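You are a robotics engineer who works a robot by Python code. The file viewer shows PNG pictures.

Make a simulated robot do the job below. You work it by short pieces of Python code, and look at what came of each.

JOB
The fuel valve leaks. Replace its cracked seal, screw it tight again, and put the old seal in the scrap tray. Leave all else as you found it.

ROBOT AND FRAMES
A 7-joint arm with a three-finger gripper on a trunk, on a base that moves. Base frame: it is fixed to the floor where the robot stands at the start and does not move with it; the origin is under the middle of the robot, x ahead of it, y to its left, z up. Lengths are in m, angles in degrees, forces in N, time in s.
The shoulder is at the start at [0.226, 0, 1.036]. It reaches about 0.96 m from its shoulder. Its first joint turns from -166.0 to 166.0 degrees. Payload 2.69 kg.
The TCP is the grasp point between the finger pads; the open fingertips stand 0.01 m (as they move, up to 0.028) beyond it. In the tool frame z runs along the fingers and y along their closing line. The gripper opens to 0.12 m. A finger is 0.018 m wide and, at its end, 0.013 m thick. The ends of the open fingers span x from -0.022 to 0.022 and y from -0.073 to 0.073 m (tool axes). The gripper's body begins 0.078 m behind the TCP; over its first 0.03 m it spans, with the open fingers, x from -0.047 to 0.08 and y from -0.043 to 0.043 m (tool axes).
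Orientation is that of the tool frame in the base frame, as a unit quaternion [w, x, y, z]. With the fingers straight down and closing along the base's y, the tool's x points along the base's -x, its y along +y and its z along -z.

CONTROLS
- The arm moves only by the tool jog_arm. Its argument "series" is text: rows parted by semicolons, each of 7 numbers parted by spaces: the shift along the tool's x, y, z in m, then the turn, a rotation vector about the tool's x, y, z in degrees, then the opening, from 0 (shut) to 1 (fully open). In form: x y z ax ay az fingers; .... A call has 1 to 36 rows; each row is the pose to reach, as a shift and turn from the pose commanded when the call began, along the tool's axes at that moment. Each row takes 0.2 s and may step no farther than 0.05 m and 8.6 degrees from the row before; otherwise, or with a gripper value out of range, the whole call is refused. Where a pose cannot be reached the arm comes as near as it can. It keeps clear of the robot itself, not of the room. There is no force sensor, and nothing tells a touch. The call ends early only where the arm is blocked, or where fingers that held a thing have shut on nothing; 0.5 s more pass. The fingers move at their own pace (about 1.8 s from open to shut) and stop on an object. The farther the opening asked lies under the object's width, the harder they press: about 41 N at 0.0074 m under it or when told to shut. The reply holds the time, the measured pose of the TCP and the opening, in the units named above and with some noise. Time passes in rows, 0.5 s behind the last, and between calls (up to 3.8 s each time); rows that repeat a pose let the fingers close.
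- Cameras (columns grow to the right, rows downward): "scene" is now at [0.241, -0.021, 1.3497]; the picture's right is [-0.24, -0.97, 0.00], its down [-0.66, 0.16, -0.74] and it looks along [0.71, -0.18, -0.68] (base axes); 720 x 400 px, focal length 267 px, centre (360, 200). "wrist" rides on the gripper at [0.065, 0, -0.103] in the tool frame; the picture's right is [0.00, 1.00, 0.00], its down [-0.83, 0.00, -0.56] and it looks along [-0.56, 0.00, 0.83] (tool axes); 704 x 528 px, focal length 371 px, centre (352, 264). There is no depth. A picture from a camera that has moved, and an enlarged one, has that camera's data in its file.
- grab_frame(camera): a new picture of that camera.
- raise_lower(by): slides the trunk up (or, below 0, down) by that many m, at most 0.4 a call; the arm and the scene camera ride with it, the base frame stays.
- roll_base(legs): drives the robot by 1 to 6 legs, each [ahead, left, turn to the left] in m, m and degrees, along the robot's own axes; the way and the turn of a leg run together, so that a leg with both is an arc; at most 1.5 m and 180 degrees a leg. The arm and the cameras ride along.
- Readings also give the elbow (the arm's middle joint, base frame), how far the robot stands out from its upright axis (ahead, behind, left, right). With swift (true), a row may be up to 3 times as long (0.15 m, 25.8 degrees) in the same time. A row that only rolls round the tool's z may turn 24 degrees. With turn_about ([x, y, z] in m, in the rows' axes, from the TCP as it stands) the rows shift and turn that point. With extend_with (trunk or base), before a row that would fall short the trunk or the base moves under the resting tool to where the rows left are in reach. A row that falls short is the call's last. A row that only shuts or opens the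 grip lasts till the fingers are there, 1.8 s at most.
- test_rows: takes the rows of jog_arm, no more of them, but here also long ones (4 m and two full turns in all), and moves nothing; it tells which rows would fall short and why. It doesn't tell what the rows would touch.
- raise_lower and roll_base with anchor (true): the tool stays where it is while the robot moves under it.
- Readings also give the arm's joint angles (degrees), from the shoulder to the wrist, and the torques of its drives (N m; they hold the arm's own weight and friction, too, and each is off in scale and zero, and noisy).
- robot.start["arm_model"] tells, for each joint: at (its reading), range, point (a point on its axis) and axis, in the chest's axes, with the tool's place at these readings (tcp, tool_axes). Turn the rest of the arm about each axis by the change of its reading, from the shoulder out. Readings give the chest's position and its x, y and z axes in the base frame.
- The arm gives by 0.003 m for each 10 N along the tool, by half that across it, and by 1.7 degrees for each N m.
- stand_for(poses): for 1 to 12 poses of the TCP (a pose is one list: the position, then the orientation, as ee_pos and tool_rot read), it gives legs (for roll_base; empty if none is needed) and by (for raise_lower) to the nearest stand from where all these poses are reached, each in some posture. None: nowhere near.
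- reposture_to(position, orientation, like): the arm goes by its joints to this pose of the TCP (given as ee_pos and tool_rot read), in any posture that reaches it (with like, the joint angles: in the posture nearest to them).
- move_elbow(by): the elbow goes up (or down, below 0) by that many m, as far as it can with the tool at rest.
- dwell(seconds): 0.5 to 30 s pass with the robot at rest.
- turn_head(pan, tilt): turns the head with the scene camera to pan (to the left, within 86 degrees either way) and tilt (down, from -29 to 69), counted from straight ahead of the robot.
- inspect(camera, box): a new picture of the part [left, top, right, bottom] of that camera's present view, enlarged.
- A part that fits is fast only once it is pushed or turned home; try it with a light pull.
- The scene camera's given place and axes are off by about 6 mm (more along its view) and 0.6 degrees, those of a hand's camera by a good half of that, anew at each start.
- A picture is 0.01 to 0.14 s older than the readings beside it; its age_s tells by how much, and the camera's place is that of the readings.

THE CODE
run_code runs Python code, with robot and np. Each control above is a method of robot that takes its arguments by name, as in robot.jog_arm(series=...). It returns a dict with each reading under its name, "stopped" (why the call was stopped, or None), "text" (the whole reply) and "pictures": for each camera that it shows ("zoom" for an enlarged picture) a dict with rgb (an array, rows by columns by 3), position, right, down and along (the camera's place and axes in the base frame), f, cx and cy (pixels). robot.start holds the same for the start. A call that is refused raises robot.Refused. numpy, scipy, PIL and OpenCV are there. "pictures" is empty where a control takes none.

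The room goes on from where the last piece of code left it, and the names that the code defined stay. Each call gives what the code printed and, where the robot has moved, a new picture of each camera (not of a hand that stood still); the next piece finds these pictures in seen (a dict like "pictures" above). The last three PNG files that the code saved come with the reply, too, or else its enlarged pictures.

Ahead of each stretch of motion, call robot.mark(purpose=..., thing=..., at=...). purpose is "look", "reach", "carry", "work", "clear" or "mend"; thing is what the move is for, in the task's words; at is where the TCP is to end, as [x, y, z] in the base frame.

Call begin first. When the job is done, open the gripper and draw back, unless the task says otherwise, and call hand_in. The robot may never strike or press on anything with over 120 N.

Request:
begin()

```text
The code runs in /workdir/runs/start0.
t: 0.0
ee_pos: [0.2649, -0.3133, 1.0214]
tool_rot: [0.001, 0.0, 1.0, 0.0]
grip_width: 0.1199
joint angles: [21.5, 95.7, 53.7, 126.9, 61.6, 114.3, 23.4]
joint torques: [-0.23, 14.86, -7.16, -3.69, -0.21, -0.06, -0.06]
elbow: [0.5458, -0.1589, 1.0925]
trunk travel left (down, up): [-0.613, 0.0]
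robot x, y, heading: [0.0005, -0.0009, -0.1]
stands out: [0.617, 0.306, 0.306, 0.395]
chest position: [0.1253, -0.0001, 1.0371]
chest axes: [[1.0, 0.0, 0.0], [0.0, 1.0, 0.0], [0.0, 0.0, 1.0]]
head pan, tilt: [-13.9, 42.6]
at 0 s; pictures: scene, wrist
```

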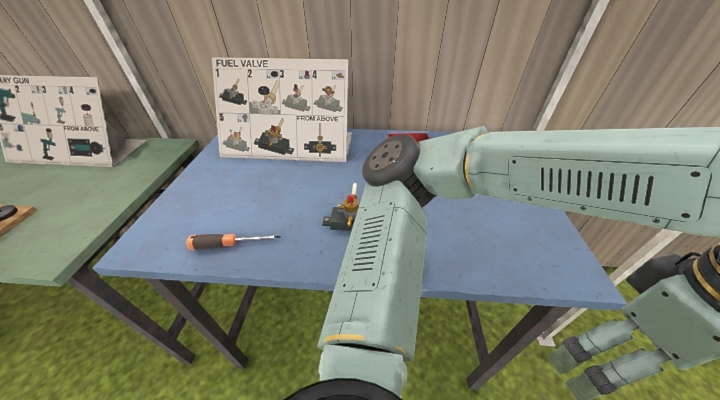

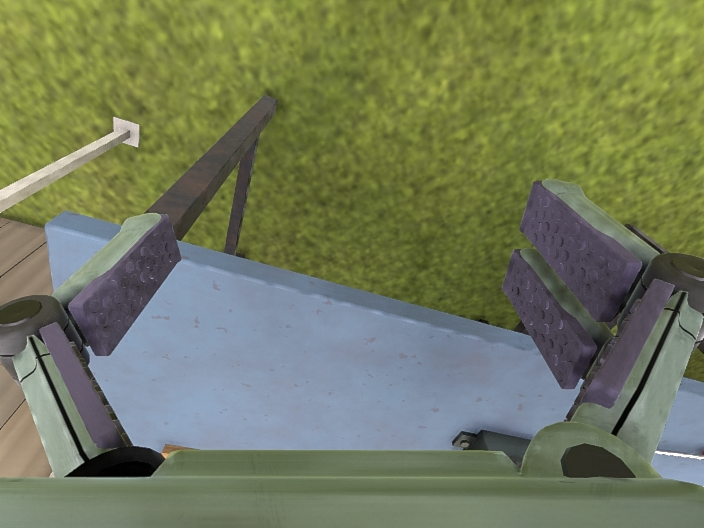

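```python
print({k:v for k,v in robot.start.items() if k not in('pictures',)})
from PIL import Image
def save(r,name,key=None):
    p=r['pictures']
    p=p[key] if key else list(p.values())[0]
    Image.fromarray(p['rgb']).save(name); return p
p=save(robot.inspect(camera='scene',box=[205,50,355,170]),'a.png')
print({k:v for k,v in p.items() if k!='rgb'},p['rgb'].shape)
p=save(robot.inspect(camera='scene',box=[300,170,420,240]),'b.png')
```

```text
{'stopped': None, 'text': 't: 0.0\nee_pos: [0.2649, -0.3133, 1.0214]\ntool_rot: [0.001, 0.0, 1.0, 0.0]\ngrip_width: 0.1199\njoint angles: [21.5, 95.7, 53.7, 126.9, 61.6, 114.3, 23.4]\njoint torques: [-0.23, 14.86, -7.16, -3.69, -0.21, -0.06, -0.06]\nelbow: [0.5458, -0.1589, 1.0925]\ntrunk travel left (down, up): [-0.613, 0.0]\nrobot x, y, heading: [0.0005, -0.0009, -0.1]\nstands out: [0.617, 0.306, 0.306, 0.395]\nchest position: [0.1253, -0.0001, 1.0371]\nchest axes: [[1.0, 0.0, 0.0], [0.0, 1.0, 0.0], [0.0, 0.0, 1.0]]\nhead pan, tilt: [-13.9, 42.6]', 't': 0.0, 'ee_pos': [0.2649, -0.3133, 1.0214], 'tool_rot': [0.001, 0.0, 1.0, 0.0], 'grip_width': 0.1199, 'joint angles': [21.5, 95.7, 53.7, 126.9, 61.6, 114.3, 23.4], 'joint torques': [-0.23, 14.86, -7.16, -3.69, -0.21, -0.06, -0.06], 'elbow': [0.5458, -0.1589, 1.0925], 'trunk travel left (down, up)': [-0.613, 0.0], 'robot x, y, heading': [0.0005, -0.0009, -0.1], 'stands out': [0.617, 0.306, 0.306, 0.395], 'chest position': [0.1253, -0.0001, 1.0371], 'chest axes': [[1.0, 0.0, 0.0], [0.0, 1.0, 0.0], [0.0, 0.0, 1.0]], 'head pan, tilt': [-13.9, 42.6], 'arm_model': {'at': [21.53, 95.74, 53.7, 126.9, 61.6, 114.27, 23.44], 'range': [[-164.0, 164.0], [-66.0, 124.0], [-147.0, 147.0], [2.0, 147.0], [-164.0, 164.0], [-115.0, 115.0], [-172.0, 172.0]], 'point': [[0.1, 0.0, 0.1], [0.1, 0.0, 0.0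], [0.2, -0.0394, 0.0108], [0.4208, -0.1571, 0.0568], [0.3432, -0.2247, 0.1194], [0.1385, -0.3135, 0.22], [0.1385, -0.3135, 0.15]], 'axis': [[0.0, 0.0, -1.0], [-0.367, -0.9302, 0.0], [0.9256, -0.3651, 0.0999], [-0.1423, -0.5802, -0.8019], [-0.8363, -0.363, 0.411], [0.3981, -0.9173, -0.0001], [0.0, 0.0001, -1.0]], 'slides': [False, False, False, False, False, False, False], 'tcp': [0.1385, -0.3135, -0.0154], 'tool_axes': [[-1.0, -0.0003, 0.0], [-0.0003, 1.0, 0.0001], [0.0, 0.0001, -1.0]]}}
{'position': array([ 0.241 , -0.021 ,  1.3497]), 'right': array([-0.2398, -0.9708,  0.    ]), 'down': array([-0.657 ,  0.1623, -0.7362]), 'along': array([ 0.7147, -0.1766, -0.6767]), 'f': 891.3, 'cx': 626.7, 'cy': 500.0, 'age_s': 0.016} (400, 720, 3)
at 0 s; pictures: a.png, b.png
```

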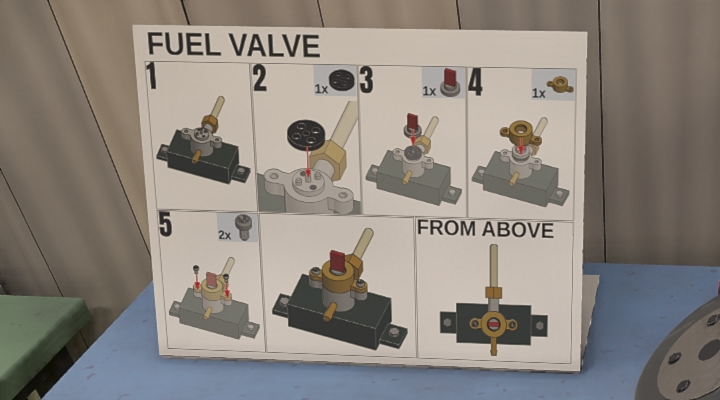

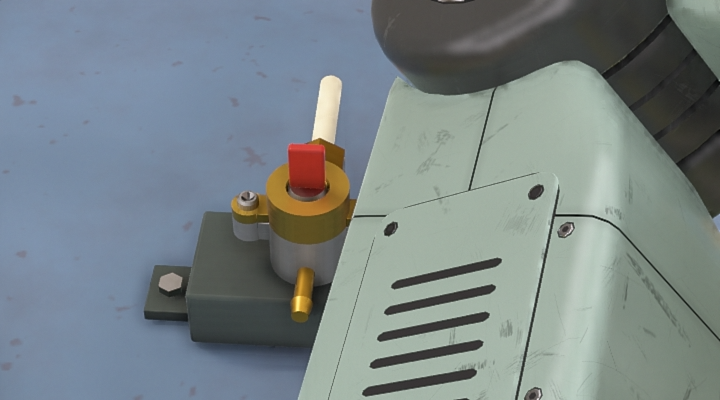

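```python
def zoom(cam,box,name):
    return save(robot.inspect(camera=cam,box=box),name)
zoom('scene',[212,66,292,116],'a.png')
zoom('scene',[275,66,355,116],'b.png')
zoom('scene',[215,112,350,162],'c.png');
```

```text
at 0 s; pictures: a.png, b.png, c.png
```

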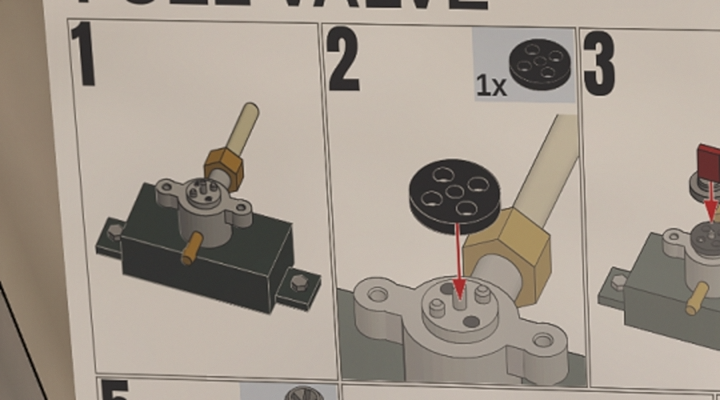

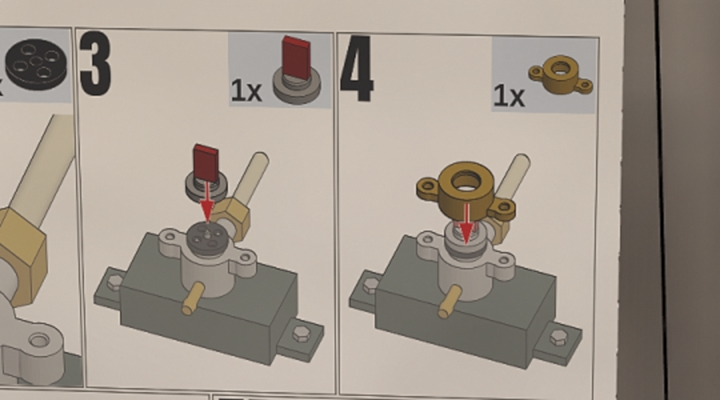

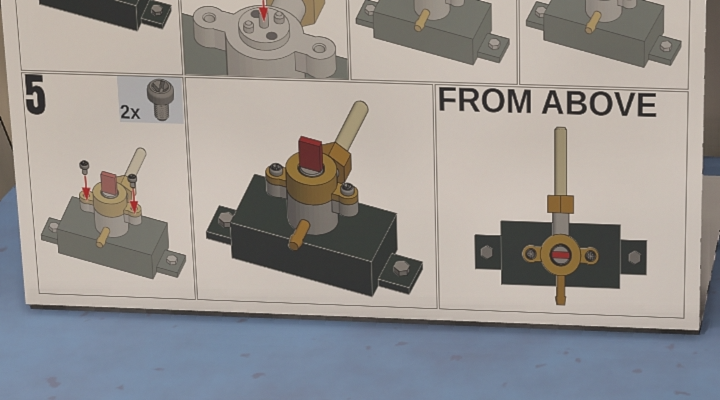

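```python
from scipy.spatial.transform import Rotation as Rot
import cv2
np.set_printoptions(precision=4,suppress=True,linewidth=160)
def ray(p,u,v):
    d=np.array(p['along'])+np.array(p['right'])*(u-p['cx'])/p['f']+np.array(p['down'])*(v-p['cy'])/p['f']
    return np.array(p['position'],float),d/np.linalg.norm(d)
def onz(p,u,v,z):
    o,d=ray(p,u,v); return o+d*(z-o[2])/d[2]
def tri(*obs):
    A=np.zeros((3,3));b=np.zeros(3);rs=[ray(*o) for o in obs]
    for o,d in rs:
        M=np.eye(3)-np.outer(d,d);A+=M;b+=M@o
    x=np.linalg.solve(A,b)
    return x,[float(np.linalg.norm(np.cross(x-o,d))) for o,d in rs]
def proj(p,x):
    d=np.array(x)-np.array(p['position']);z=d@np.array(p['along'])
    return np.array([p['cx']+p['f']*(d@np.array(p['right']))/z,p['cy']+p['f']*(d@np.array(p['down']))/z])
S0=robot.start['pictures']['scene'];W0=robot.start['pictures']['wrist']
print(tri((S0,625,303),(W0,47,224)))
print(tri((S0,328,221),(W0,465,441)))
zoom('scene',[175,205,295,272],'a.png')
zoom('scene',[360,110,480,177],'b.png')
zoom('wrist',[100,380,704,528],'c.png');
```

```text
(array([ 0.3562, -0.5846,  0.8377]), [0.00744207069225621, 0.007442070692256177])
(array([ 0.87  , -0.0775,  0.7059]), [0.021561250020681058, 0.02156125002068094])
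at 0 s; pictures: a.png, b.png, c.png
```

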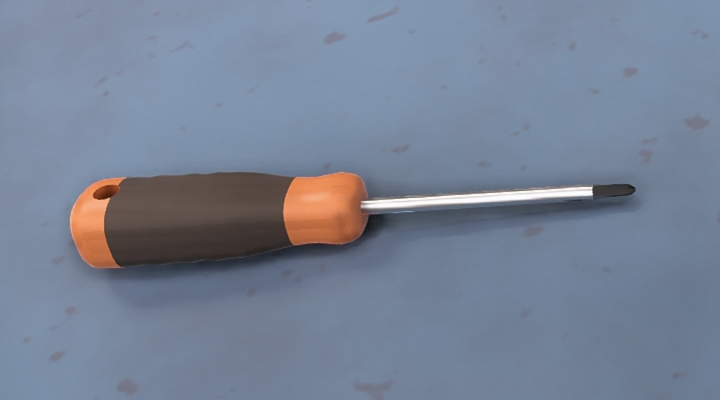

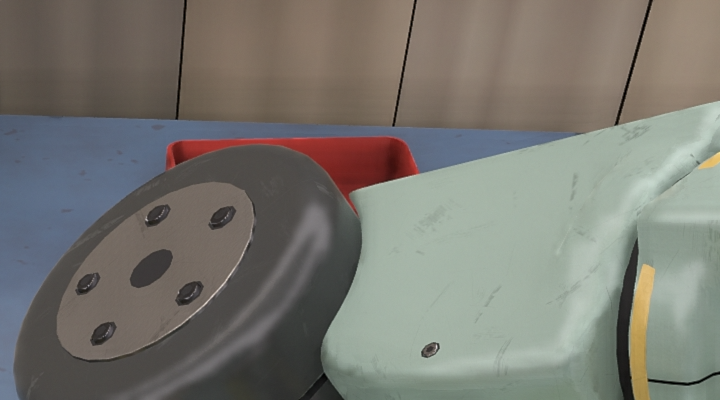

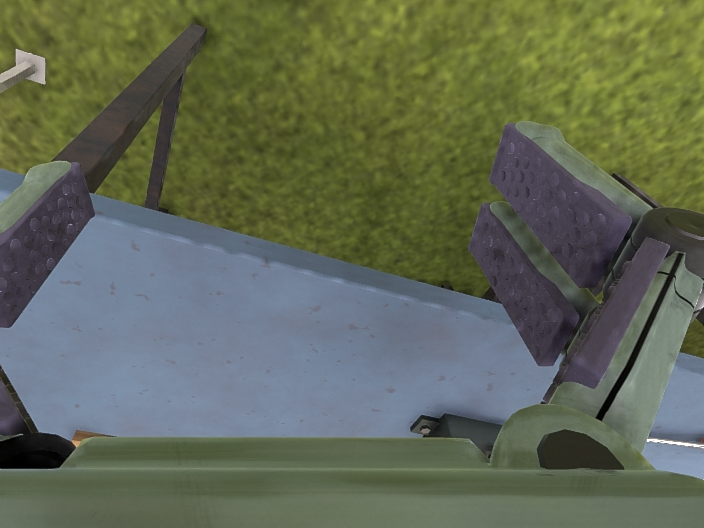

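```python
for z in (0.84,):
    for n,uv,h in [('corner NL',(94,268),0),('corner NR',(625,303),0),('corner FR',(530,131),0),('far mid',(360,129),0),('left far',(216,138),0),('butt',(186.5,243),.015),('tip',(281,236.7),.008),('valve lever',(351,196),.09),('screwL',(341.3,204.5),.06),('boltL',(328.5,218.5),.008),('tray',(409,134),.03),('card L',(220,158),0),('card R',(346,162),0),('green NR',(62,283),0),('green FR',(197,139),0)]:
        print(n,onz(S0,*uv,z+h))
print(onz(W0,465,441,.848),onz(W0,175,448,.85),onz(W0,680,453,.85))
AM=robot.start['arm_model']
Q0=np.array(AM['at']);PT=np.array(AM['point']);AX=np.array(AM['axis']);AX/=np.linalg.norm(AX,axis=1)[:,None];RNG=np.array(AM['range'])
def fk(q):
    R=np.eye(3);t=np.zeros(3);pts=[]
    for i in range(7):
        pts.append(R@PT[i]+t)
        Ri=Rot.from_rotvec(AX[i]*np.radians(q[i]-Q0[i])).as_matrix()
        t=t+R@(PT[i]-Ri@PT[i]);R=R@Ri
    return R@np.array(AM['tcp'])+t,R@np.array(AM['tool_axes']).T,np.array(pts)
print(fk(np.zeros(7)))
zoom('scene',[520,240,720,400],'a.png');
```

```text
corner NL [0.7048 0.4689 0.84  ]
corner NR [ 0.3599 -0.5922  0.84  ]
corner FR [ 1.0073 -0.8961  0.84  ]
far mid [ 1.1828 -0.2537  0.84  ]
left far [1.2444 0.2898 0.84  ]
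butt [0.7168 0.2773 0.855 ]
tip [0.6896 0.0645 0.848 ]
valve lever [ 0.7029 -0.1133  0.93  ]
screwL [ 0.7111 -0.0902  0.9   ]
boltL [ 0.7219 -0.0562  0.848 ]
tray [ 1.0482 -0.4034  0.87  ]
card L [1.0981 0.2571 0.84  ]
card R [ 0.9721 -0.1536  0.84  ]
green NR [0.6791 0.5171 0.84  ]
green FR [1.2536 0.3579 0.84  ]
[ 0.6626 -0.1628  0.848 ] [ 0.6764 -0.545   0.85  ] [0.6871 0.1308 0.85  ]
(array([ 0.0999,  0.0001, -0.9553]), array([[-1.    ,  0.0001, -0.0001],
       [ 0.0001,  1.    ,  0.    ],
       [ 0.0001,  0.    , -1.    ]]), array([[ 0.1   ,  0.    ,  0.1   ],
       [ 0.1   ,  0.    ,  0.    ],
       [ 0.1   ,  0.0001, -0.108 ],
       [ 0.1353,  0.0001, -0.36  ],
       [ 0.1   ,  0.    , -0.4751],
       [ 0.0999,  0.0001, -0.7199],
       [ 0.0999,  0.0001, -0.7899]]))
at 0 s; pictures: a.png
```

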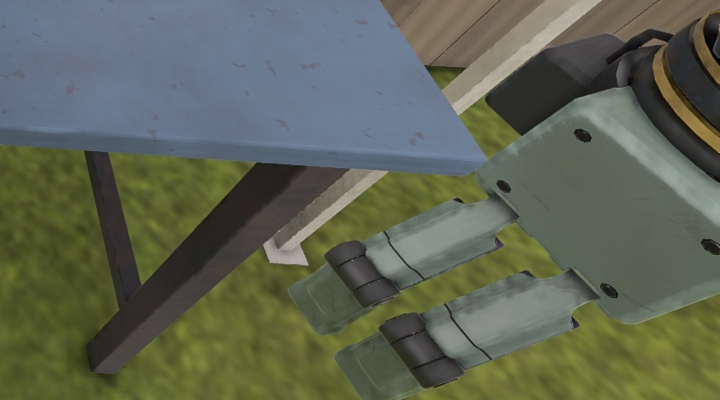

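```python
def Rq(q): return Rot.from_quat([q[1],q[2],q[3],q[0]]).as_matrix()
def qR(R):
    q=Rot.from_matrix(R).as_quat(); return [float(q[3]),float(q[0]),float(q[1]),float(q[2])]
def overlay(p,pts,name,col=(255,0,0),r=3):
    im=p['rgb'].copy()
    for i,x in enumerate(pts):
        u=proj(p,x); cv2.circle(im,(int(round(u[0])),int(round(u[1]))),r,col,1); cv2.putText(im,str(i),(int(u[0])+4,int(u[1])-4),0,0.4,col,1)
    Image.fromarray(im).save(name)
p=zoom('scene',[520,240,720,400],'a.png')
P=np.array(robot.start['ee_pos']);R=Rq(robot.start['tool_rot'])
T=[[0,0,0],[-.022,.073,.01],[-.004,.073,.01],[.004,.073,.01],[.022,.073,.01],[0,-.06,.01],[-.047,.043,-.078],[.047,.043,-.078],[.065,0,-.103],[0,0,-.165]]
overlay(p,[P+R@t for t in T],'a.png')
overlay(W0,[P+R@t for t in [[0,0,0],[-.022,.06,.01],[-.004,.06,.01],[.004,.06,.01],[.022,.06,.01],[.009,-.06,.01],[-.009,-.06,.01]]],'b.png')
```

```text
at 0 s; pictures: a.png, b.png
```

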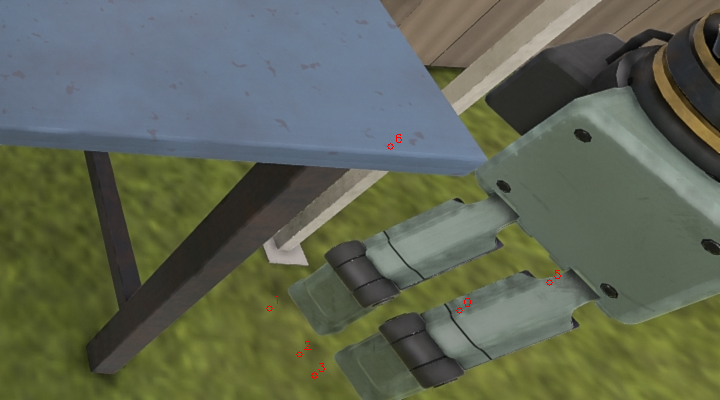

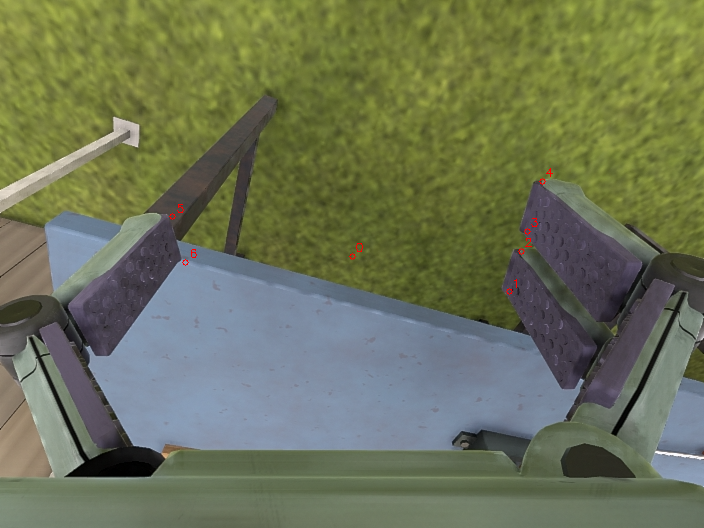

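```python
rs=[robot.grab_frame(camera='wrist') for i in range(6)]
print(rs[0]['text'])
for r in rs: print(r.get('t'),r.get('ee_pos'),r.get('tool_rot'),r.get('joint angles'),r.get('joint torques'),r['pictures']['wrist']['position'],r['pictures']['wrist']['along'])
print(rs[0].keys())
```

```text
taken
None None None None None [ 0.1999 -0.3137  1.1234] [ 0.5558  0.0042 -0.8313]
None None None None None [ 0.1999 -0.3137  1.1234] [ 0.5558  0.0042 -0.8313]
None None None None None [ 0.1999 -0.3137  1.1234] [ 0.5558  0.0042 -0.8313]
None None None None None [ 0.1999 -0.3137  1.1234] [ 0.5558  0.0042 -0.8313]
None None None None None [ 0.1999 -0.3137  1.1234] [ 0.5558  0.0042 -0.8313]
None None None None None [ 0.1999 -0.3137  1.1234] [ 0.5558  0.0042 -0.8313]
dict_keys(['stopped', 'text', 'taken', 'pictures'])
at 0 s; pictures: none, as the robot has not moved
```

```python
from scipy.spatial.transform import Slerp
from scipy.ndimage import gaussian_filter1d
class C: pass
C.P=np.array([0.2645,-0.3134,1.0215]);C.R=Rq([0,0,1,0]);C.G=1.0
LOG=[]
def Rz(a): return Rot.from_euler('z',a,degrees=True).as_matrix()
def Ry(a): return Rot.from_euler('y',a,degrees=True).as_matrix()
def Rx(a): return Rot.from_euler('x',a,degrees=True).as_matrix()
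RD=Rq([0,0,1,0])
def down(yaw): return Rz(yaw)@RD
def rows_of(poses,P0=None,R0=None):
    P0=C.P if P0 is None else P0;R0=C.R if R0 is None else R0
    out=[]
    for P,R,g in poses:
        d=R0.T@(P-P0);rv=Rot.from_matrix(R0.T@R).as_rotvec(degrees=True)
        out.append('%.5f %.5f %.5f %.3f %.3f %.3f %.4f'%(*d,*rv,min(1,max(0,g))))
    return '; '.join(out)
def path(wps,v=0.18,w=36,blend=0.25,minrows=1):
    """wps: (P,R,g[,speed]) ; returns poses at 0.2 s with rounded corners and soft ends"""
    Ps=[C.P];Rs=[C.R];Gs=[C.G];T=[0]
    for wp in wps:
        P,R,g=wp[:3];vv=wp[3] if len(wp)>3 else v
        P=Ps[-1] if P is None else np.array(P,float);R=Rs[-1] if R is None else R;g=Gs[-1] if g is None else g
        dt=max(np.linalg.norm(P-Ps[-1])/vv,np.degrees(Rot.from_matrix(Rs[-1].T@R).magnitude())/w,abs(g-Gs[-1])*1.8,0.02)
        Ps.append(P);Rs.append(R);Gs.append(g);T.append(T[-1]+dt)
    T=np.array(T);b=min(blend,T[-1]/2);tot=T[-1]+2*b
    n=max(minrows,int(np.ceil(tot/0.2)))
    ts=np.linspace(-b,T[-1]+b,n+1)[1:];sl=Slerp(T,Rot.from_matrix(Rs));Ps=np.array(Ps);out=[]
    for t in ts:
        tt=np.clip(t+np.linspace(-b,b,21),0,T[-1])
        out.append((np.array([np.interp(tt,T,Ps[:,k]).mean() for k in range(3)]),sl(tt).mean().as_matrix(),float(np.interp(tt,T,Gs).mean())))
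    out[-1]=(Ps[-1],Rs[-1],Gs[-1])
    return out
def show(r):
    P=np.array(r['ee_pos']);R=Rq(r['tool_rot'])
    print('t',r['t'],'stopped',r['stopped'],'pos',P,'err mm',np.round((P-C.P)*1000,1),'rot err',np.round(Rot.from_matrix(R@C.R.T).as_rotvec(degrees=True),2),'grip',r['grip_width'])
    print('  q',r['joint angles'],'tau',r['joint torques'],'elbow',r['elbow'],'chest',r['chest position'])
def run(poses,quiet=False,**kw):
    global last
    for i in range(0,len(poses),36):
        ch=poses[i:i+36]
        r=robot.jog_arm(series=rows_of(ch),**kw);last=r
        if r['stopped']:
            print('STOPPED',r['text']);C.P=np.array(r['ee_pos']);C.R=Rq(r['tool_rot']);LOG.append((r,None,None));return r
        C.P,C.R,C.G=ch[-1];LOG.append((r,C.P.copy(),C.R.copy()))
    if not quiet: show(r)
    return r
def go(wps,quiet=False,**kw): return run(path(wps,**kw),quiet=quiet)
def test(poses):
    r=robot.test_rows(series=rows_of([(np.array(p[0],float),p[1],C.G) for p in poses]));print(r['text']);return r
r=test([([0.52,-0.16,1.06],down(-18)),([0.66,0.05,1.04],down(-70)),([0.71,0.22,0.95],down(-97)),([0.71,0.22,0.87],down(-97))])
print(r)
```

```text
would fall short: row 2, 3, 4 (row 2: joint 6, 7 at its end (1 is at the shoulder); short by 0.065 m and 13.0 degrees; another posture of the arm reaches the last pose; with extend_with the robot looks for a place from which the rows are in reach)
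{'stopped': None, 'text': 'would fall short: row 2, 3, 4 (row 2: joint 6, 7 at its end (1 is at the shoulder); short by 0.065 m and 13.0 degrees; another posture of the arm reaches the last pose; with extend_with the robot looks for a place from which the rows are in reach)', 'would fall short': 'row 2, 3, 4 (row 2: joint 6, 7 at its end (1 is at the shoulder); short by 0.065 m and 13.0 degrees; another posture of the arm reaches the last pose; with extend_with the robot looks for a place from which the rows are in reach)', 'pictures': {}}
at 0 s; pictures: scene, wrist
```

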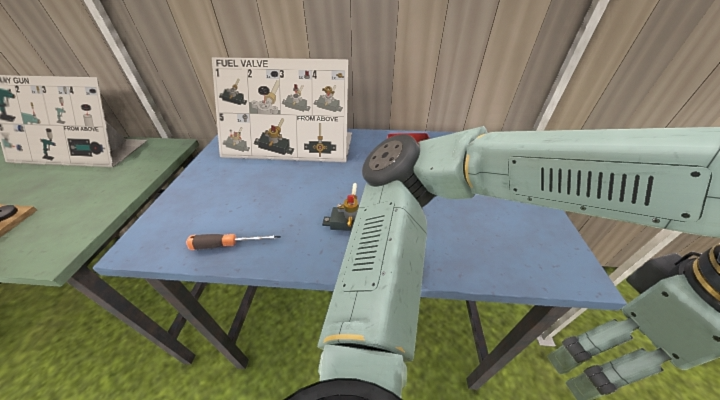

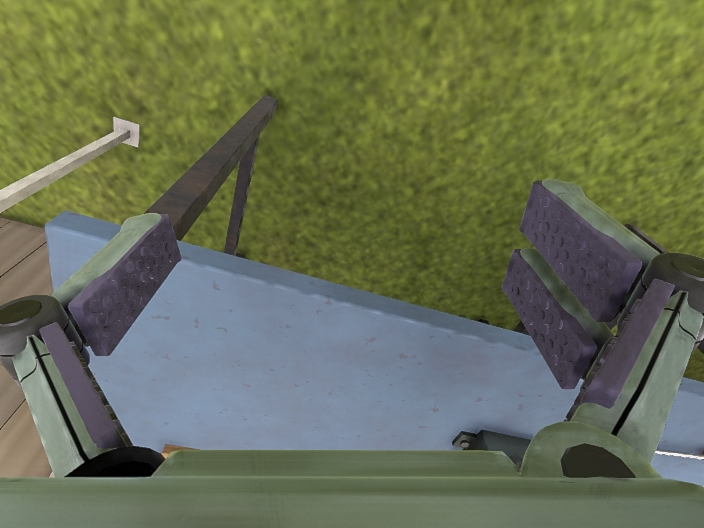

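```python
def axes0():
    R=np.eye(3);o=[]
    for i in range(7):
        o.append(R@AX[i]);R=R@Rot.from_rotvec(AX[i]*np.radians(0-Q0[i])).as_matrix()
    return np.array(o)
A0=np.round(axes0());print(A0)
def RA(i,a): return Rot.from_rotvec(A0[i]*np.radians(a)).as_matrix()
from scipy.optimize import brentq,least_squares
U0=np.array([0.0353,0,-0.36]);F0=np.array([-0.0353,0,-0.36])
def wrap(a): return (a+180)%360-180
def ik_all(P,R,chest=np.array([0.1258,0,1.0367]),head=0,step=5,lim=True):
    Rc=Rz(head);w=Rc.T@(np.array(P)-R[:,2]*0.2354-chest)-np.array([0.1,0,0]);R=Rc.T@R;L=np.linalg.norm(w)
    f=lambda a:np.linalg.norm(U0+RA(3,a)@F0)-L
    aa=np.arange(2,148.);fv=[f(a) for a in (2,11.2,147)]
    lo=2 if fv[0]>fv[1] else 11.2
    if f(lo)*f(147)>0: return []
    q4=brentq(f,lo,147);w0=U0+RA(3,q4)@F0
    B=Rot.align_vectors([w/L],[w0/L])[0].as_matrix();out=[]
    for s in range(0,360,step):
        S=Rot.from_rotvec(w/L*np.radians(s)).as_matrix()@B
        e=Rot.from_matrix(S).as_euler('ZYZ',degrees=True)
        Wm=(S@RA(3,q4)).T@R@RD.T;g=Rot.from_matrix(Wm).as_euler('ZYZ',degrees=True)
        for e1 in (e,[e[0]+180,-e[1],e[2]+180]):
            for g1 in (g,[g[0]+180,-g[1],g[2]+180]):
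                q=wrap(np.array([e1[0]*A0[0,2],e1[1]*A0[1,1],e1[2]*A0[2,2],q4,g1[0]*A0[4,2],g1[1]*A0[5,1],g1[2]*A0[6,2]]))
                if not lim or (np.all(q>=RNG[:,0]) and np.all(q<=RNG[:,1])): out.append((q,Rc@(S@U0+[0.1,0,0])+chest))
    return out
for P,R in [(C.P,C.R),([0.7,-0.11,1.08],down(90)),([0.7,-0.11,0.93],down(90)),([0.71,0.22,0.87],down(83)),([0.52,-0.16,1.06],down(10))]:
    print(P)
    for q,e in ik_all(P,R,step=15):
        if q[5]>0 and q[1]>0: print('   ',np.round(q),np.round(e,3))
```

```text
[[ 0.  0. -1.]
 [-0. -1.  0.]
 [-0.  0. -1.]
 [-0. -1. -0.]
 [-0.  0. -1.]
 [-0. -1. -0.]
 [-0.  0. -1.]]
[ 0.2645 -0.3134  1.0215]
    [ 18. 100.  56. 127.  60. 110.  26.] [ 0.55  -0.139  1.119]
    [ 11. 111.  61. 127.  55.  98.  34.] [ 0.543 -0.094  1.184]
    [  4. 123.  64. 127.  49.  88.  42.] [ 0.515 -0.053  1.247]
    [161. 122. -64. 127. -50.  89. 153.] [-0.046 -0.128  1.239]
    [154. 110. -60. 127. -56. 100. 162.] [-0.059 -0.174  1.175]
    [146.  98. -55. 127. -61. 111. 169.] [-0.052 -0.22   1.109]
[0.7, -0.11, 1.08]
    [-35. 109.  67.  90.  69. 112.  28.] [0.519 0.166 1.168]
    [-39. 119.  76.  90.  60. 103.  32.] [0.489 0.168 1.22 ]
    [ 66. 122. -79.  90. -57. 100. 120.] [ 0.381 -0.26   1.235]
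    [ 62. 112. -69.  90. -67. 109. 125.] [ 0.407 -0.276  1.184]
[0.7, -0.11, 0.93]
    [-35.  86.  67. 103.  89. 113.  23.] [0.539 0.181 1.023]
    [-39.  97.  77. 103.  80. 101.  24.] [0.525 0.197 1.088]
    [-41. 108.  85. 103.  71.  90.  27.] [0.507 0.196 1.153]
    [-41. 120.  95. 103.  61.  79.  32.] [0.486 0.177 1.215]
    [ 67. 113. -89. 103. -67.  86. 125.] [ 0.387 -0.291  1.179]
    [ 66. 101. -80. 103. -77.  97. 129.] [ 0.401 -0.307  1.114]
    [ 63.  90. -71. 103. -85. 108. 131.] [ 0.419 -0.306  1.049]
[0.71, 0.22, 0.87]
    [-69.  79.  70.  96.  99. 111.  74.] [0.385 0.32  0.982]
    [-72.  90.  80.  96.  89. 100.  73.] [0.372 0.331 1.042]
    [-73. 101.  90.  96.  79.  89.  74.] [0.364 0.327 1.105]
    [-72. 112. 100.  96.  69.  78.  77.] [0.364 0.308 1.166]
    [-68. 123. 112.  96.  57.  68.  83.] [0.371 0.276 1.22 ]
    [  20.  122. -111.   96.  -58.   69.  161.] [ 0.531 -0.075  1.215]
    [ 23. 111. -99.  96. -70.  79. 166.] [ 0.551 -0.1    1.161]
    [ 24. 100. -89.  96. -80.  90. 169.] [ 0.564 -0.111  1.1  ]
    [ 23.  89. -79.  96. -90. 101. 170.] [ 0.571 -0.107  1.037]
    [  20.   78.  -69.   96. -100.  112.  169.] [ 0.571 -0.088  0.976]
[0.52, -0.16, 1.06]
    [-38. 110.  57. 120.  55. 106.  77.] [0.507 0.181 1.175]
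    [-45. 121.  62. 120.  49.  96.  85.] [0.46  0.192 1.235]
    [ 100.  117.  -60.  120.  -51.   99. -160.] [ 0.202 -0.313  1.217]
    [  93.  106.  -55.  120.  -57.  110. -152.] [ 0.239 -0.341  1.157]
at 0 s; pictures: none, as the robot has not moved
```

```python
test([([0.55,-0.20,1.03],down(22)),([0.66,-0.10,1.02],down(50)),([0.71,0.17,0.97],down(83)),([0.71,0.22,0.87],down(83))])
robot.mark(purpose='reach',thing='screwdriver',at=[0.71,0.22,0.87])
r=go([([0.55,-0.20,1.03],down(22),0.8)])
S1=r['pictures']['scene'];W1=r['pictures']['wrist']
```

```text
every row is in reach
t 2.9 stopped None pos [ 0.5509 -0.1984  1.0292] err mm [ 0.9  1.6 -0.8] rot err [ 0.22  0.04 -0.1 ] grip 0.0968
  q [-31.8, 109.2, 65.0, 115.5, 61.2, 102.7, 66.8] tau [-0.39, 14.24, -8.4, -3.85, -0.19, -0.13, -0.11] elbow [0.5279, 0.1509, 1.1687] chest [0.1253, -0.0001, 1.0372]
Traceback (most recent call last):
  File "code9", line 5, in <module>
    S1=r['pictures']['scene'];W1=r['pictures']['wrist']
       ~~~~~~~~~~~~~^^^^^^^^^
KeyError: 'scene'
at 3 s; pictures: scene, wrist
```

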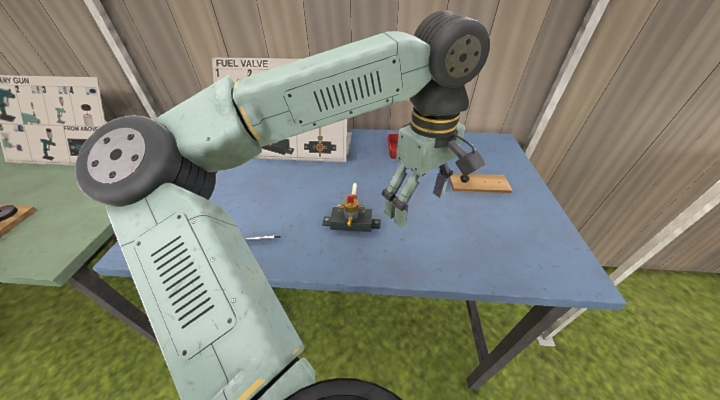

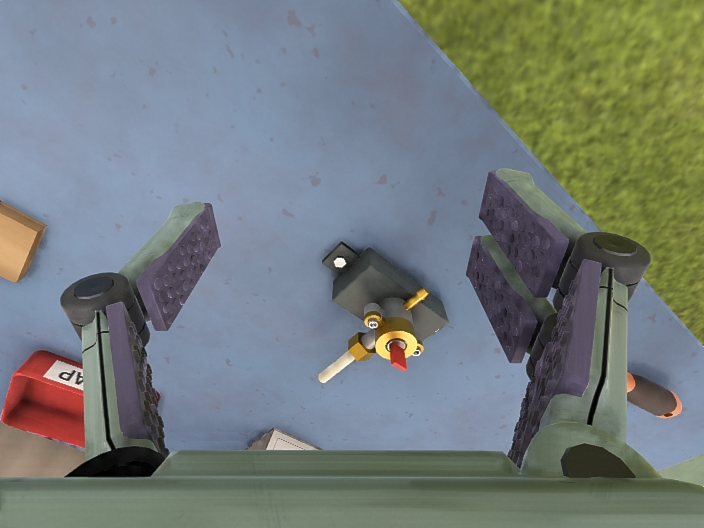

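```python
S1=seen['scene'];W1=seen['wrist']
PIC={}
def zc(cam,c,name,mag=6,tag=None):
    W,H=(720,400) if cam=='scene' else (704,528)
    w,h=W/mag,H/mag
    x=min(max(c[0]-w/2,0),W-w);y=min(max(c[1]-h/2,0),H-h)
    p=zoom(cam,[x,y,x+w,y+h],name+'.png');p['cmdP']=C.P.copy();p['cmdR']=C.R.copy();p['cam']=cam;p['read']=last
    PIC[name]=p;return p
zc('scene',(352,210),'s1v');zc('wrist',(385,322),'w1v',4.5);zc('scene',(478,183),'s1b');
```

```text
at 3 s; pictures: s1v.png, w1v.png, s1b.png
```

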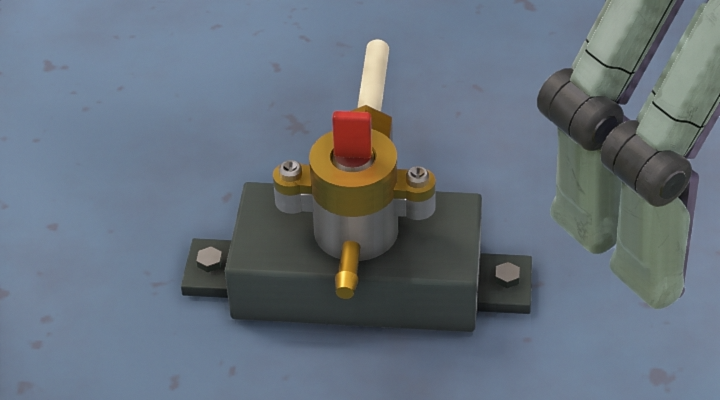

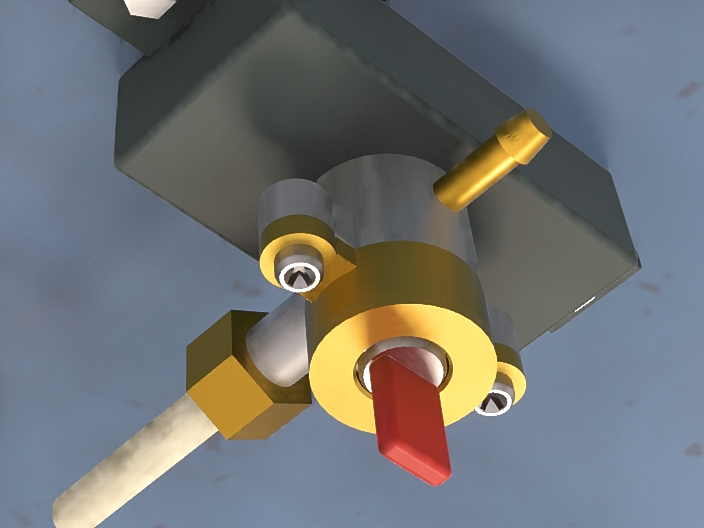

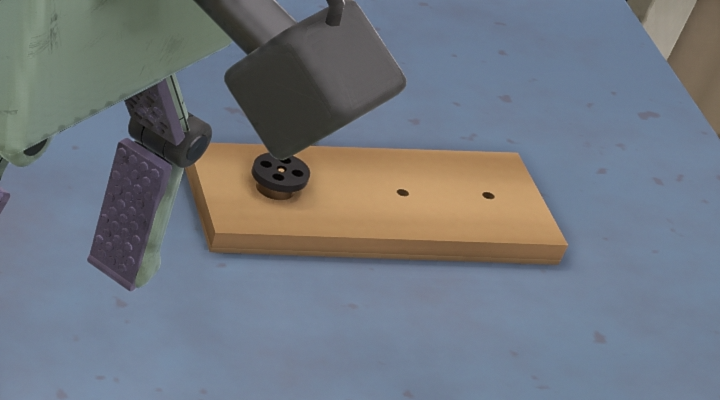

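```python
s=PIC['s1v'];w=PIC['w1v']
print('screwR',tri((s,417.5,172.5),(w,300.5,276)))
print('screwL',tri((s,290,166),(w,493,401)))
print('lever TR',tri((s,370,113),(w,381,452)))
print('lever TL',tri((s,334,112),(w,446,478)))
print('barb',tri((s,345,291),(w,541,124)))
print('boltR',tri((s,508,270.5),(W1,340.5,262.5)))
print('block far R',tri((s,481,194),(w,115,166)))
print('block near R',tri((s,478,276),(w,289,6)))
print('block near L',tri((s,227,265),(w,639,265)))
print('board NL',tri((PIC['s1b'],215,234),(W1,45,226)))
print('butt',tri((S0,186.6,243),(W1,682,410)))
zc('wrist',(374,324),'w1r',14);zc('wrist',(417,352),'w1l',14);zc('scene',(352,205),'s1w',14);
```

```text
screwR (array([ 0.6725, -0.1324,  0.9197]), [0.002644047416260888, 0.0026440474162609225])
screwL (array([ 0.6899, -0.0854,  0.9175]), [0.002855881060767516, 0.0028558810607672673])
lever TR (array([ 0.6811, -0.1157,  0.9465]), [0.0026226047946088077, 0.0026226047946087236])
lever TL (array([ 0.6836, -0.1025,  0.9467]), [0.0033509669885856226, 0.0033509669885854873])
barb (array([ 0.6423, -0.0965,  0.8947]), [0.0021256309250864062, 0.002125630925086485])
boltR (array([ 0.6574, -0.1667,  0.8718]), [0.0023534365720339987, 0.002353436572034014])
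block far R (array([ 0.6863, -0.1629,  0.8879]), [0.0025573881000172578, 0.0025573881000170978])
block near R (array([ 0.6376, -0.1483,  0.8935]), [0.003052454952118765, 0.00305245495211879])
block near L (array([ 0.6731, -0.0559,  0.8859]), [0.0031807195804767745, 0.0031807195804767663])
board NL (array([ 0.6352, -0.3361,  0.9626]), [0.0010475537174773942, 0.0010475537174771798])
butt (array([0.6952, 0.264 , 0.8756]), [0.0012518636503467033, 0.0012518636503465893])
at 3 s; pictures: w1r.png, w1l.png, s1w.png
```

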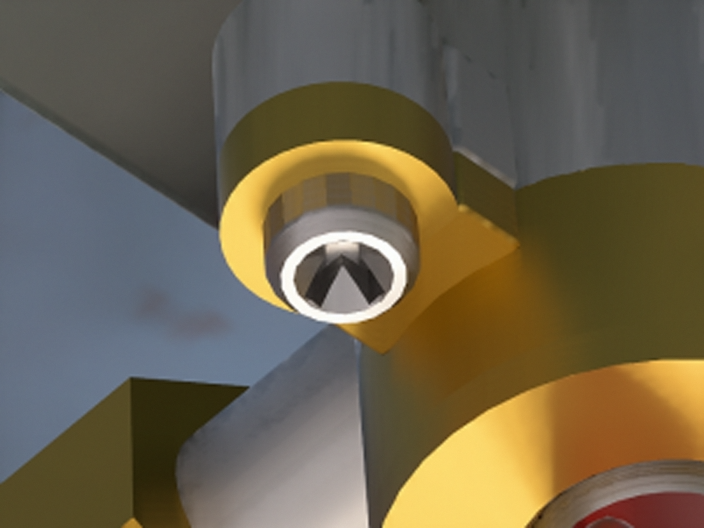

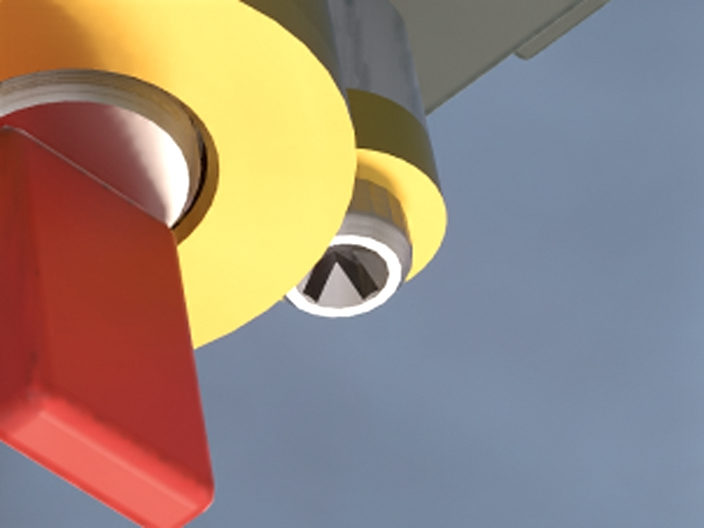

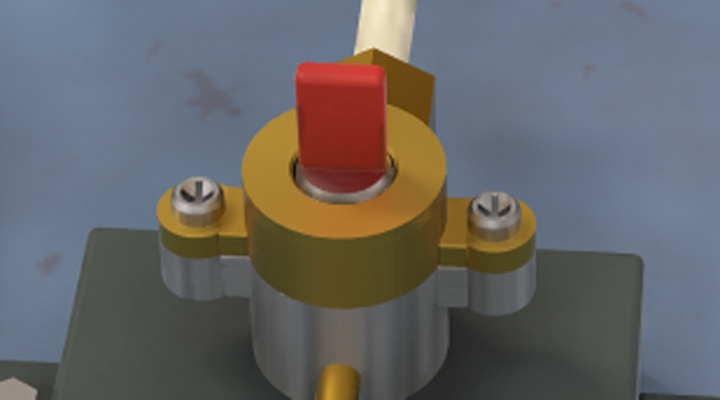

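```python
def snap(name,cam='wrist'):
    p=robot.grab_frame(camera=cam)['pictures'][cam];p['cmdP']=C.P.copy();p['cmdR']=C.R.copy();p['cam']=cam;p['read']=last
    PIC[name]=p;return p
snap('w1');snap('s1','scene')
W0.update(cmdP=np.array([0.2645,-0.3134,1.0215]),cmdR=RD,cam='wrist',read=robot.start);PIC['w0']=W0
S0.update(cmdP=np.array([0.2645,-0.3134,1.0215]),cmdR=RD,cam='scene',read=robot.start);PIC['s0']=S0
r=go([([0.655,-0.085,1.02],down(52),0.7)])
w=snap('w2');snap('s2','scene')
V=np.array([0.681,-0.109,0.918])
zc('wrist',proj(w,V),'w2v',3.5);zc('scene',(478,183),'s2b');zc('scene',(410,148),'s2t');
```

```text
t 4.8 stopped None pos [ 0.6549 -0.084   1.019 ] err mm [-0.1  1.  -1. ] rot err [-0.2   0.16 -0.05] grip 0.0843
  q [-45.7, 107.0, 69.2, 106.2, 67.0, 103.9, 61.5] tau [-0.03, 17.05, -9.34, -2.98, -0.32, -0.02, -0.04] elbow [0.4864, 0.2201, 1.154] chest [0.1253, -0.0001, 1.0372]
at 5 s; pictures: scene, wrist, w2v.png, s2b.png, s2t.png
```

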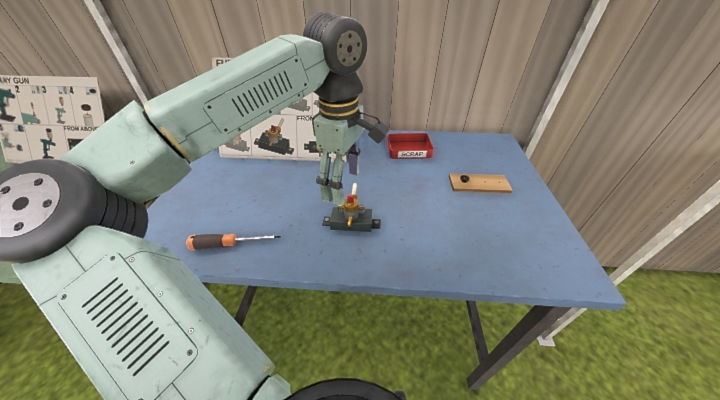

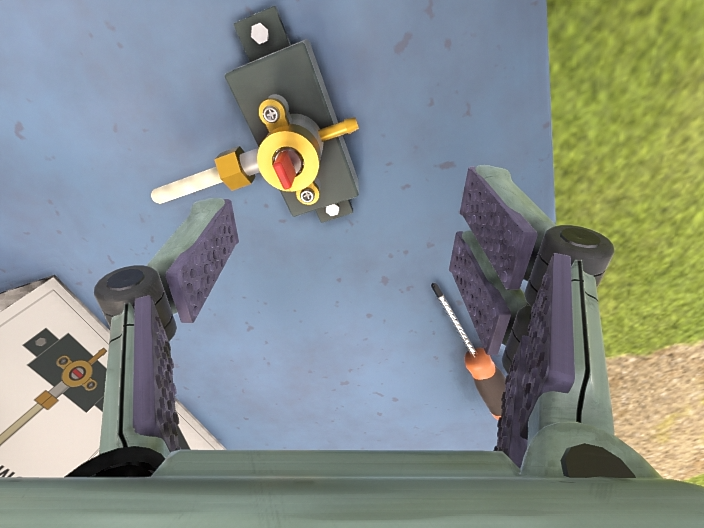

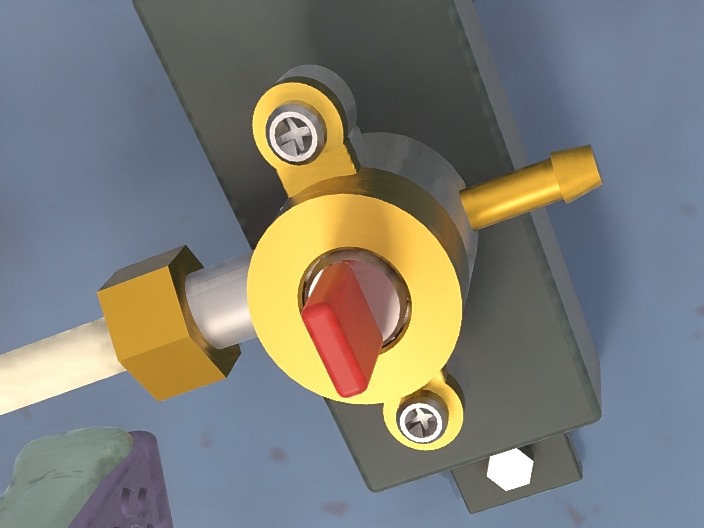

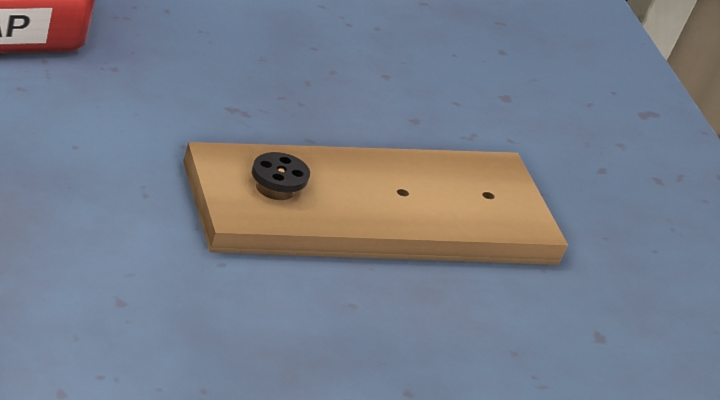

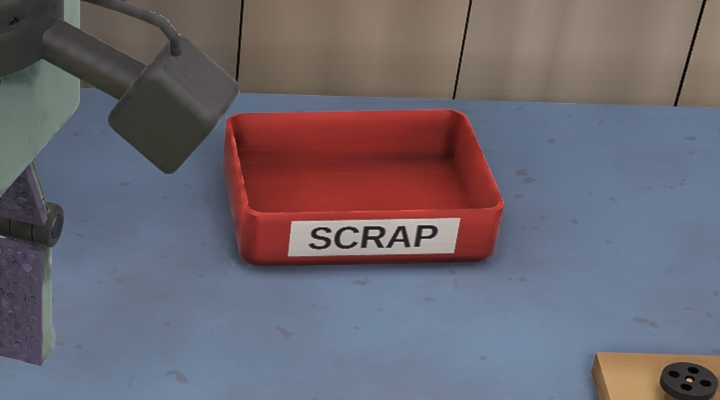

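```python
zc('scene',(235,240),'s2d')
zc('wrist',(271,115),'w2r',12);zc('wrist',(307,197),'w2l',12);zc('wrist',(465,340),'w2d',3.5);
```

```text
at 5 s; pictures: w2r.png, w2l.png, w2d.png
```

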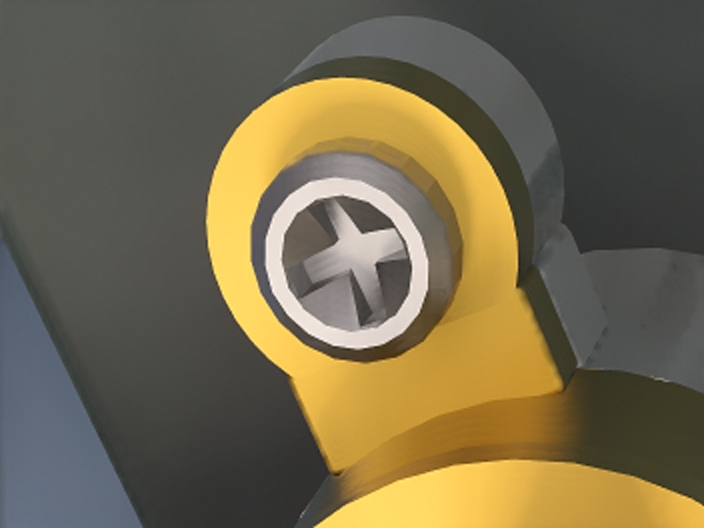

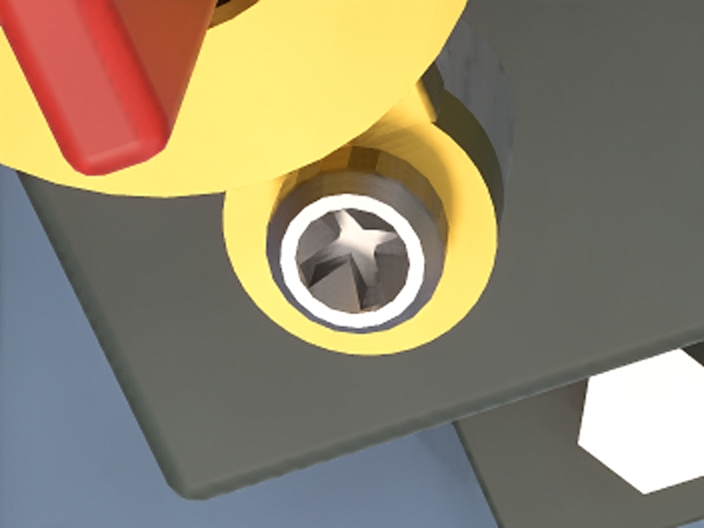

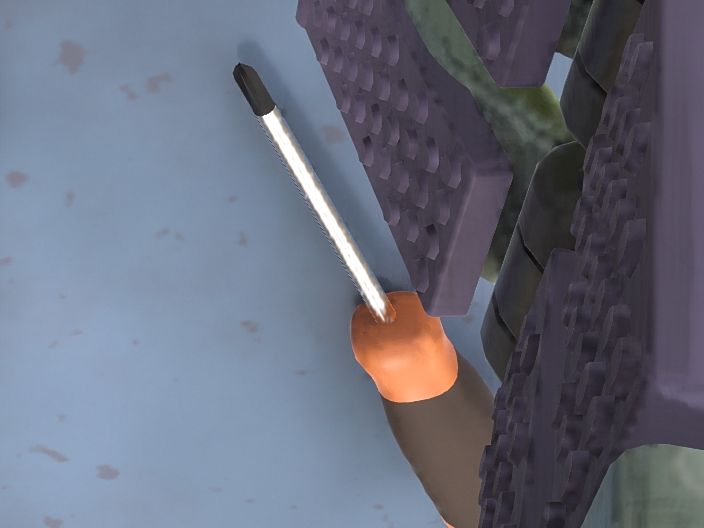

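```python
def camR(p): return np.array([p['right'],p['down'],p['along']]).T
for n in ['w0','w1','w1v','w2','w2v','w2d']:
    p=PIC[n];r=p['read'];P=np.array(r['ee_pos']);R=Rq(r['tool_rot'])
    Pf,Rf,_=fk(r['joint angles']);Pf=Pf+r['chest position']
    print(n,'cam in read',R.T@(p['position']-P),Rot.from_matrix(R.T@camR(p)).as_rotvec(degrees=True),'| in cmd',p['cmdR'].T@(p['position']-p['cmdP']),Rot.from_matrix(p['cmdR'].T@camR(p)).as_rotvec(degrees=True),p['f'],p['cx'],p['cy'])
    print('    fk-cmd',np.round((Pf-p['cmdP'])*1000,1),Rot.from_matrix(Rf@p['cmdR'].T).as_rotvec(degrees=True))
for n in ['s0','s1','s2']: print(PIC[n]['position'],PIC[n]['along'])
print(tri((PIC['w1r'],343.5,277),(PIC['w2r'],347,262.5)))
print(tri((PIC['w1l'],343,275),(PIC['w2l'],352.5,260.5)))
print(tri((PIC['s2d'],635,184),(PIC['w2d'],239,64)))
```

```text
w0 cam in read [ 0.0648 -0.0004 -0.1021] [-26.4857 -26.2046  86.9222] | in cmd [ 0.0646 -0.0003 -0.1019] [-26.5747 -26.294   86.9026] 371.3 352.0 264.0
    fk-cmd [-0.4 -0.1  0.1] [0.0324 0.0097 0.0872]
w1 cam in read [ 0.0647 -0.0018 -0.104 ] [-26.3166 -26.3409  86.8624] | in cmd [ 0.0634 -0.0009 -0.1031] [-26.5095 -26.2374  87.0158] 371.3 352.0 264.0
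    fk-cmd [-0.   1.5 -0.5] [ 0.0727  0.1021 -0.061 ]
w1v cam in read [ 0.0647 -0.0018 -0.104 ] [-26.3166 -26.3409  86.8624] | in cmd [ 0.0634 -0.0009 -0.1031] [-26.5095 -26.2374  87.0158] 1669.7 203.6 3.1
    fk-cmd [-0.   1.5 -0.5] [ 0.0727  0.1021 -0.061 ]
w2 cam in read [ 0.0656 -0.     -0.1031] [-26.4113 -26.5526  86.8371] | in cmd [ 0.0644  0.0007 -0.1024] [-26.202  -26.3686  86.9263] 371.3 352.0 264.0
    fk-cmd [-1.   0.3  0.2] [-0.3191  0.0997 -0.0625]
w2v cam in read [ 0.0656 -0.     -0.1031] [-26.4113 -26.5526  86.8371] | in cmd [ 0.0644  0.0007 -0.1024] [-26.202  -26.3686  86.9263] 1299.0 578.4 658.2
    fk-cmd [-1.   0.3  0.2] [-0.3191  0.0997 -0.0625]
w2d cam in read [ 0.0656 -0.     -0.1031] [-26.4113 -26.5526  86.8371] | in cmd [ 0.0644  0.0007 -0.1024] [-26.202  -26.3686  86.9263] 1299.0 -43.4 -1.9
    fk-cmd [-1.   0.3  0.2] [-0.3191  0.0997 -0.0625]
[ 0.241  -0.021   1.3497] [ 0.7147 -0.1766 -0.6767]
[ 0.241  -0.021   1.3498] [ 0.7147 -0.1766 -0.6768]
[ 0.241  -0.0211  1.3498] [ 0.7147 -0.1765 -0.6768]
(array([ 0.6779, -0.1285,  0.909 ]), [0.0007059796581531312, 0.0007059796581530641])
(array([ 0.6942, -0.0804,  0.9084]), [0.0007539650882871702, 0.0007539650882870991])
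(array([0.6791, 0.0631, 0.8573]), [0.0002669295482570778, 0.0002669295482569184])
at 5 s; pictures: none, as the robot has not moved
```

```python
for n in ['w0','w1','w2']:
    p=PIC[n];r=p['read']
    Pf,Rf,_=fk(r['joint angles']);Pf=Pf+r['chest position']
    print(n,Rf.T@(p['position']-Pf),Rot.from_matrix(Rf.T@camR(p)).as_rotvec(degrees=True), r['robot x, y, heading'],r['chest axes'])
Image.fromarray(PIC['s2d']['rgb']).save('a.png')
# top-down rectified views of the table plane
def ortho(p,z,x0,x1,y0,y1,res=0.0007):
    xs=np.arange(x1,x0,-res);ys=np.arange(y1,y0,-res)
    X,Y=np.meshgrid(xs,ys,indexing='ij');D=np.stack([X,Y,np.full_like(X,z)],-1)-p['position']
    c=D@camR(p);u=(p['cx']+p['f']*c[...,0]/c[...,2]-0.5).astype('f4');v=(p['cy']+p['f']*c[...,1]/c[...,2]-0.5).astype('f4')
    return cv2.remap(p['rgb'],u,v,cv2.INTER_CUBIC)
ims=[ortho(PIC[n],0.85,0.45,0.95,-0.35,0.15,0.001) for n in ('w1','w2')]
Image.fromarray(np.hstack(ims)).save('b.png')
```

```text
w0 [ 0.0642 -0.     -0.1018] [-26.5423 -26.351   86.9755] [0.0005, -0.0009, -0.1] [[1.0, 0.0, 0.0], [0.0, 1.0, 0.0], [0.0, 0.0, 1.0]]
w1 [ 0.064  -0.0022 -0.1036] [-26.4897 -26.3504  86.9148] [0.0005, -0.0009, -0.1] [[1.0, 0.0, 0.0], [0.0, 1.0, 0.0], [0.0, 0.0, 1.0]]
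w2 [ 0.0646 -0.0005 -0.1018] [-26.5477 -26.5073  86.8476] [0.0005, -0.0009, -0.1] [[1.0, 0.0, 0.0], [0.0, 1.0, 0.0], [0.0, 0.0, 1.0]]
at 5 s; pictures: a.png, b.png
```

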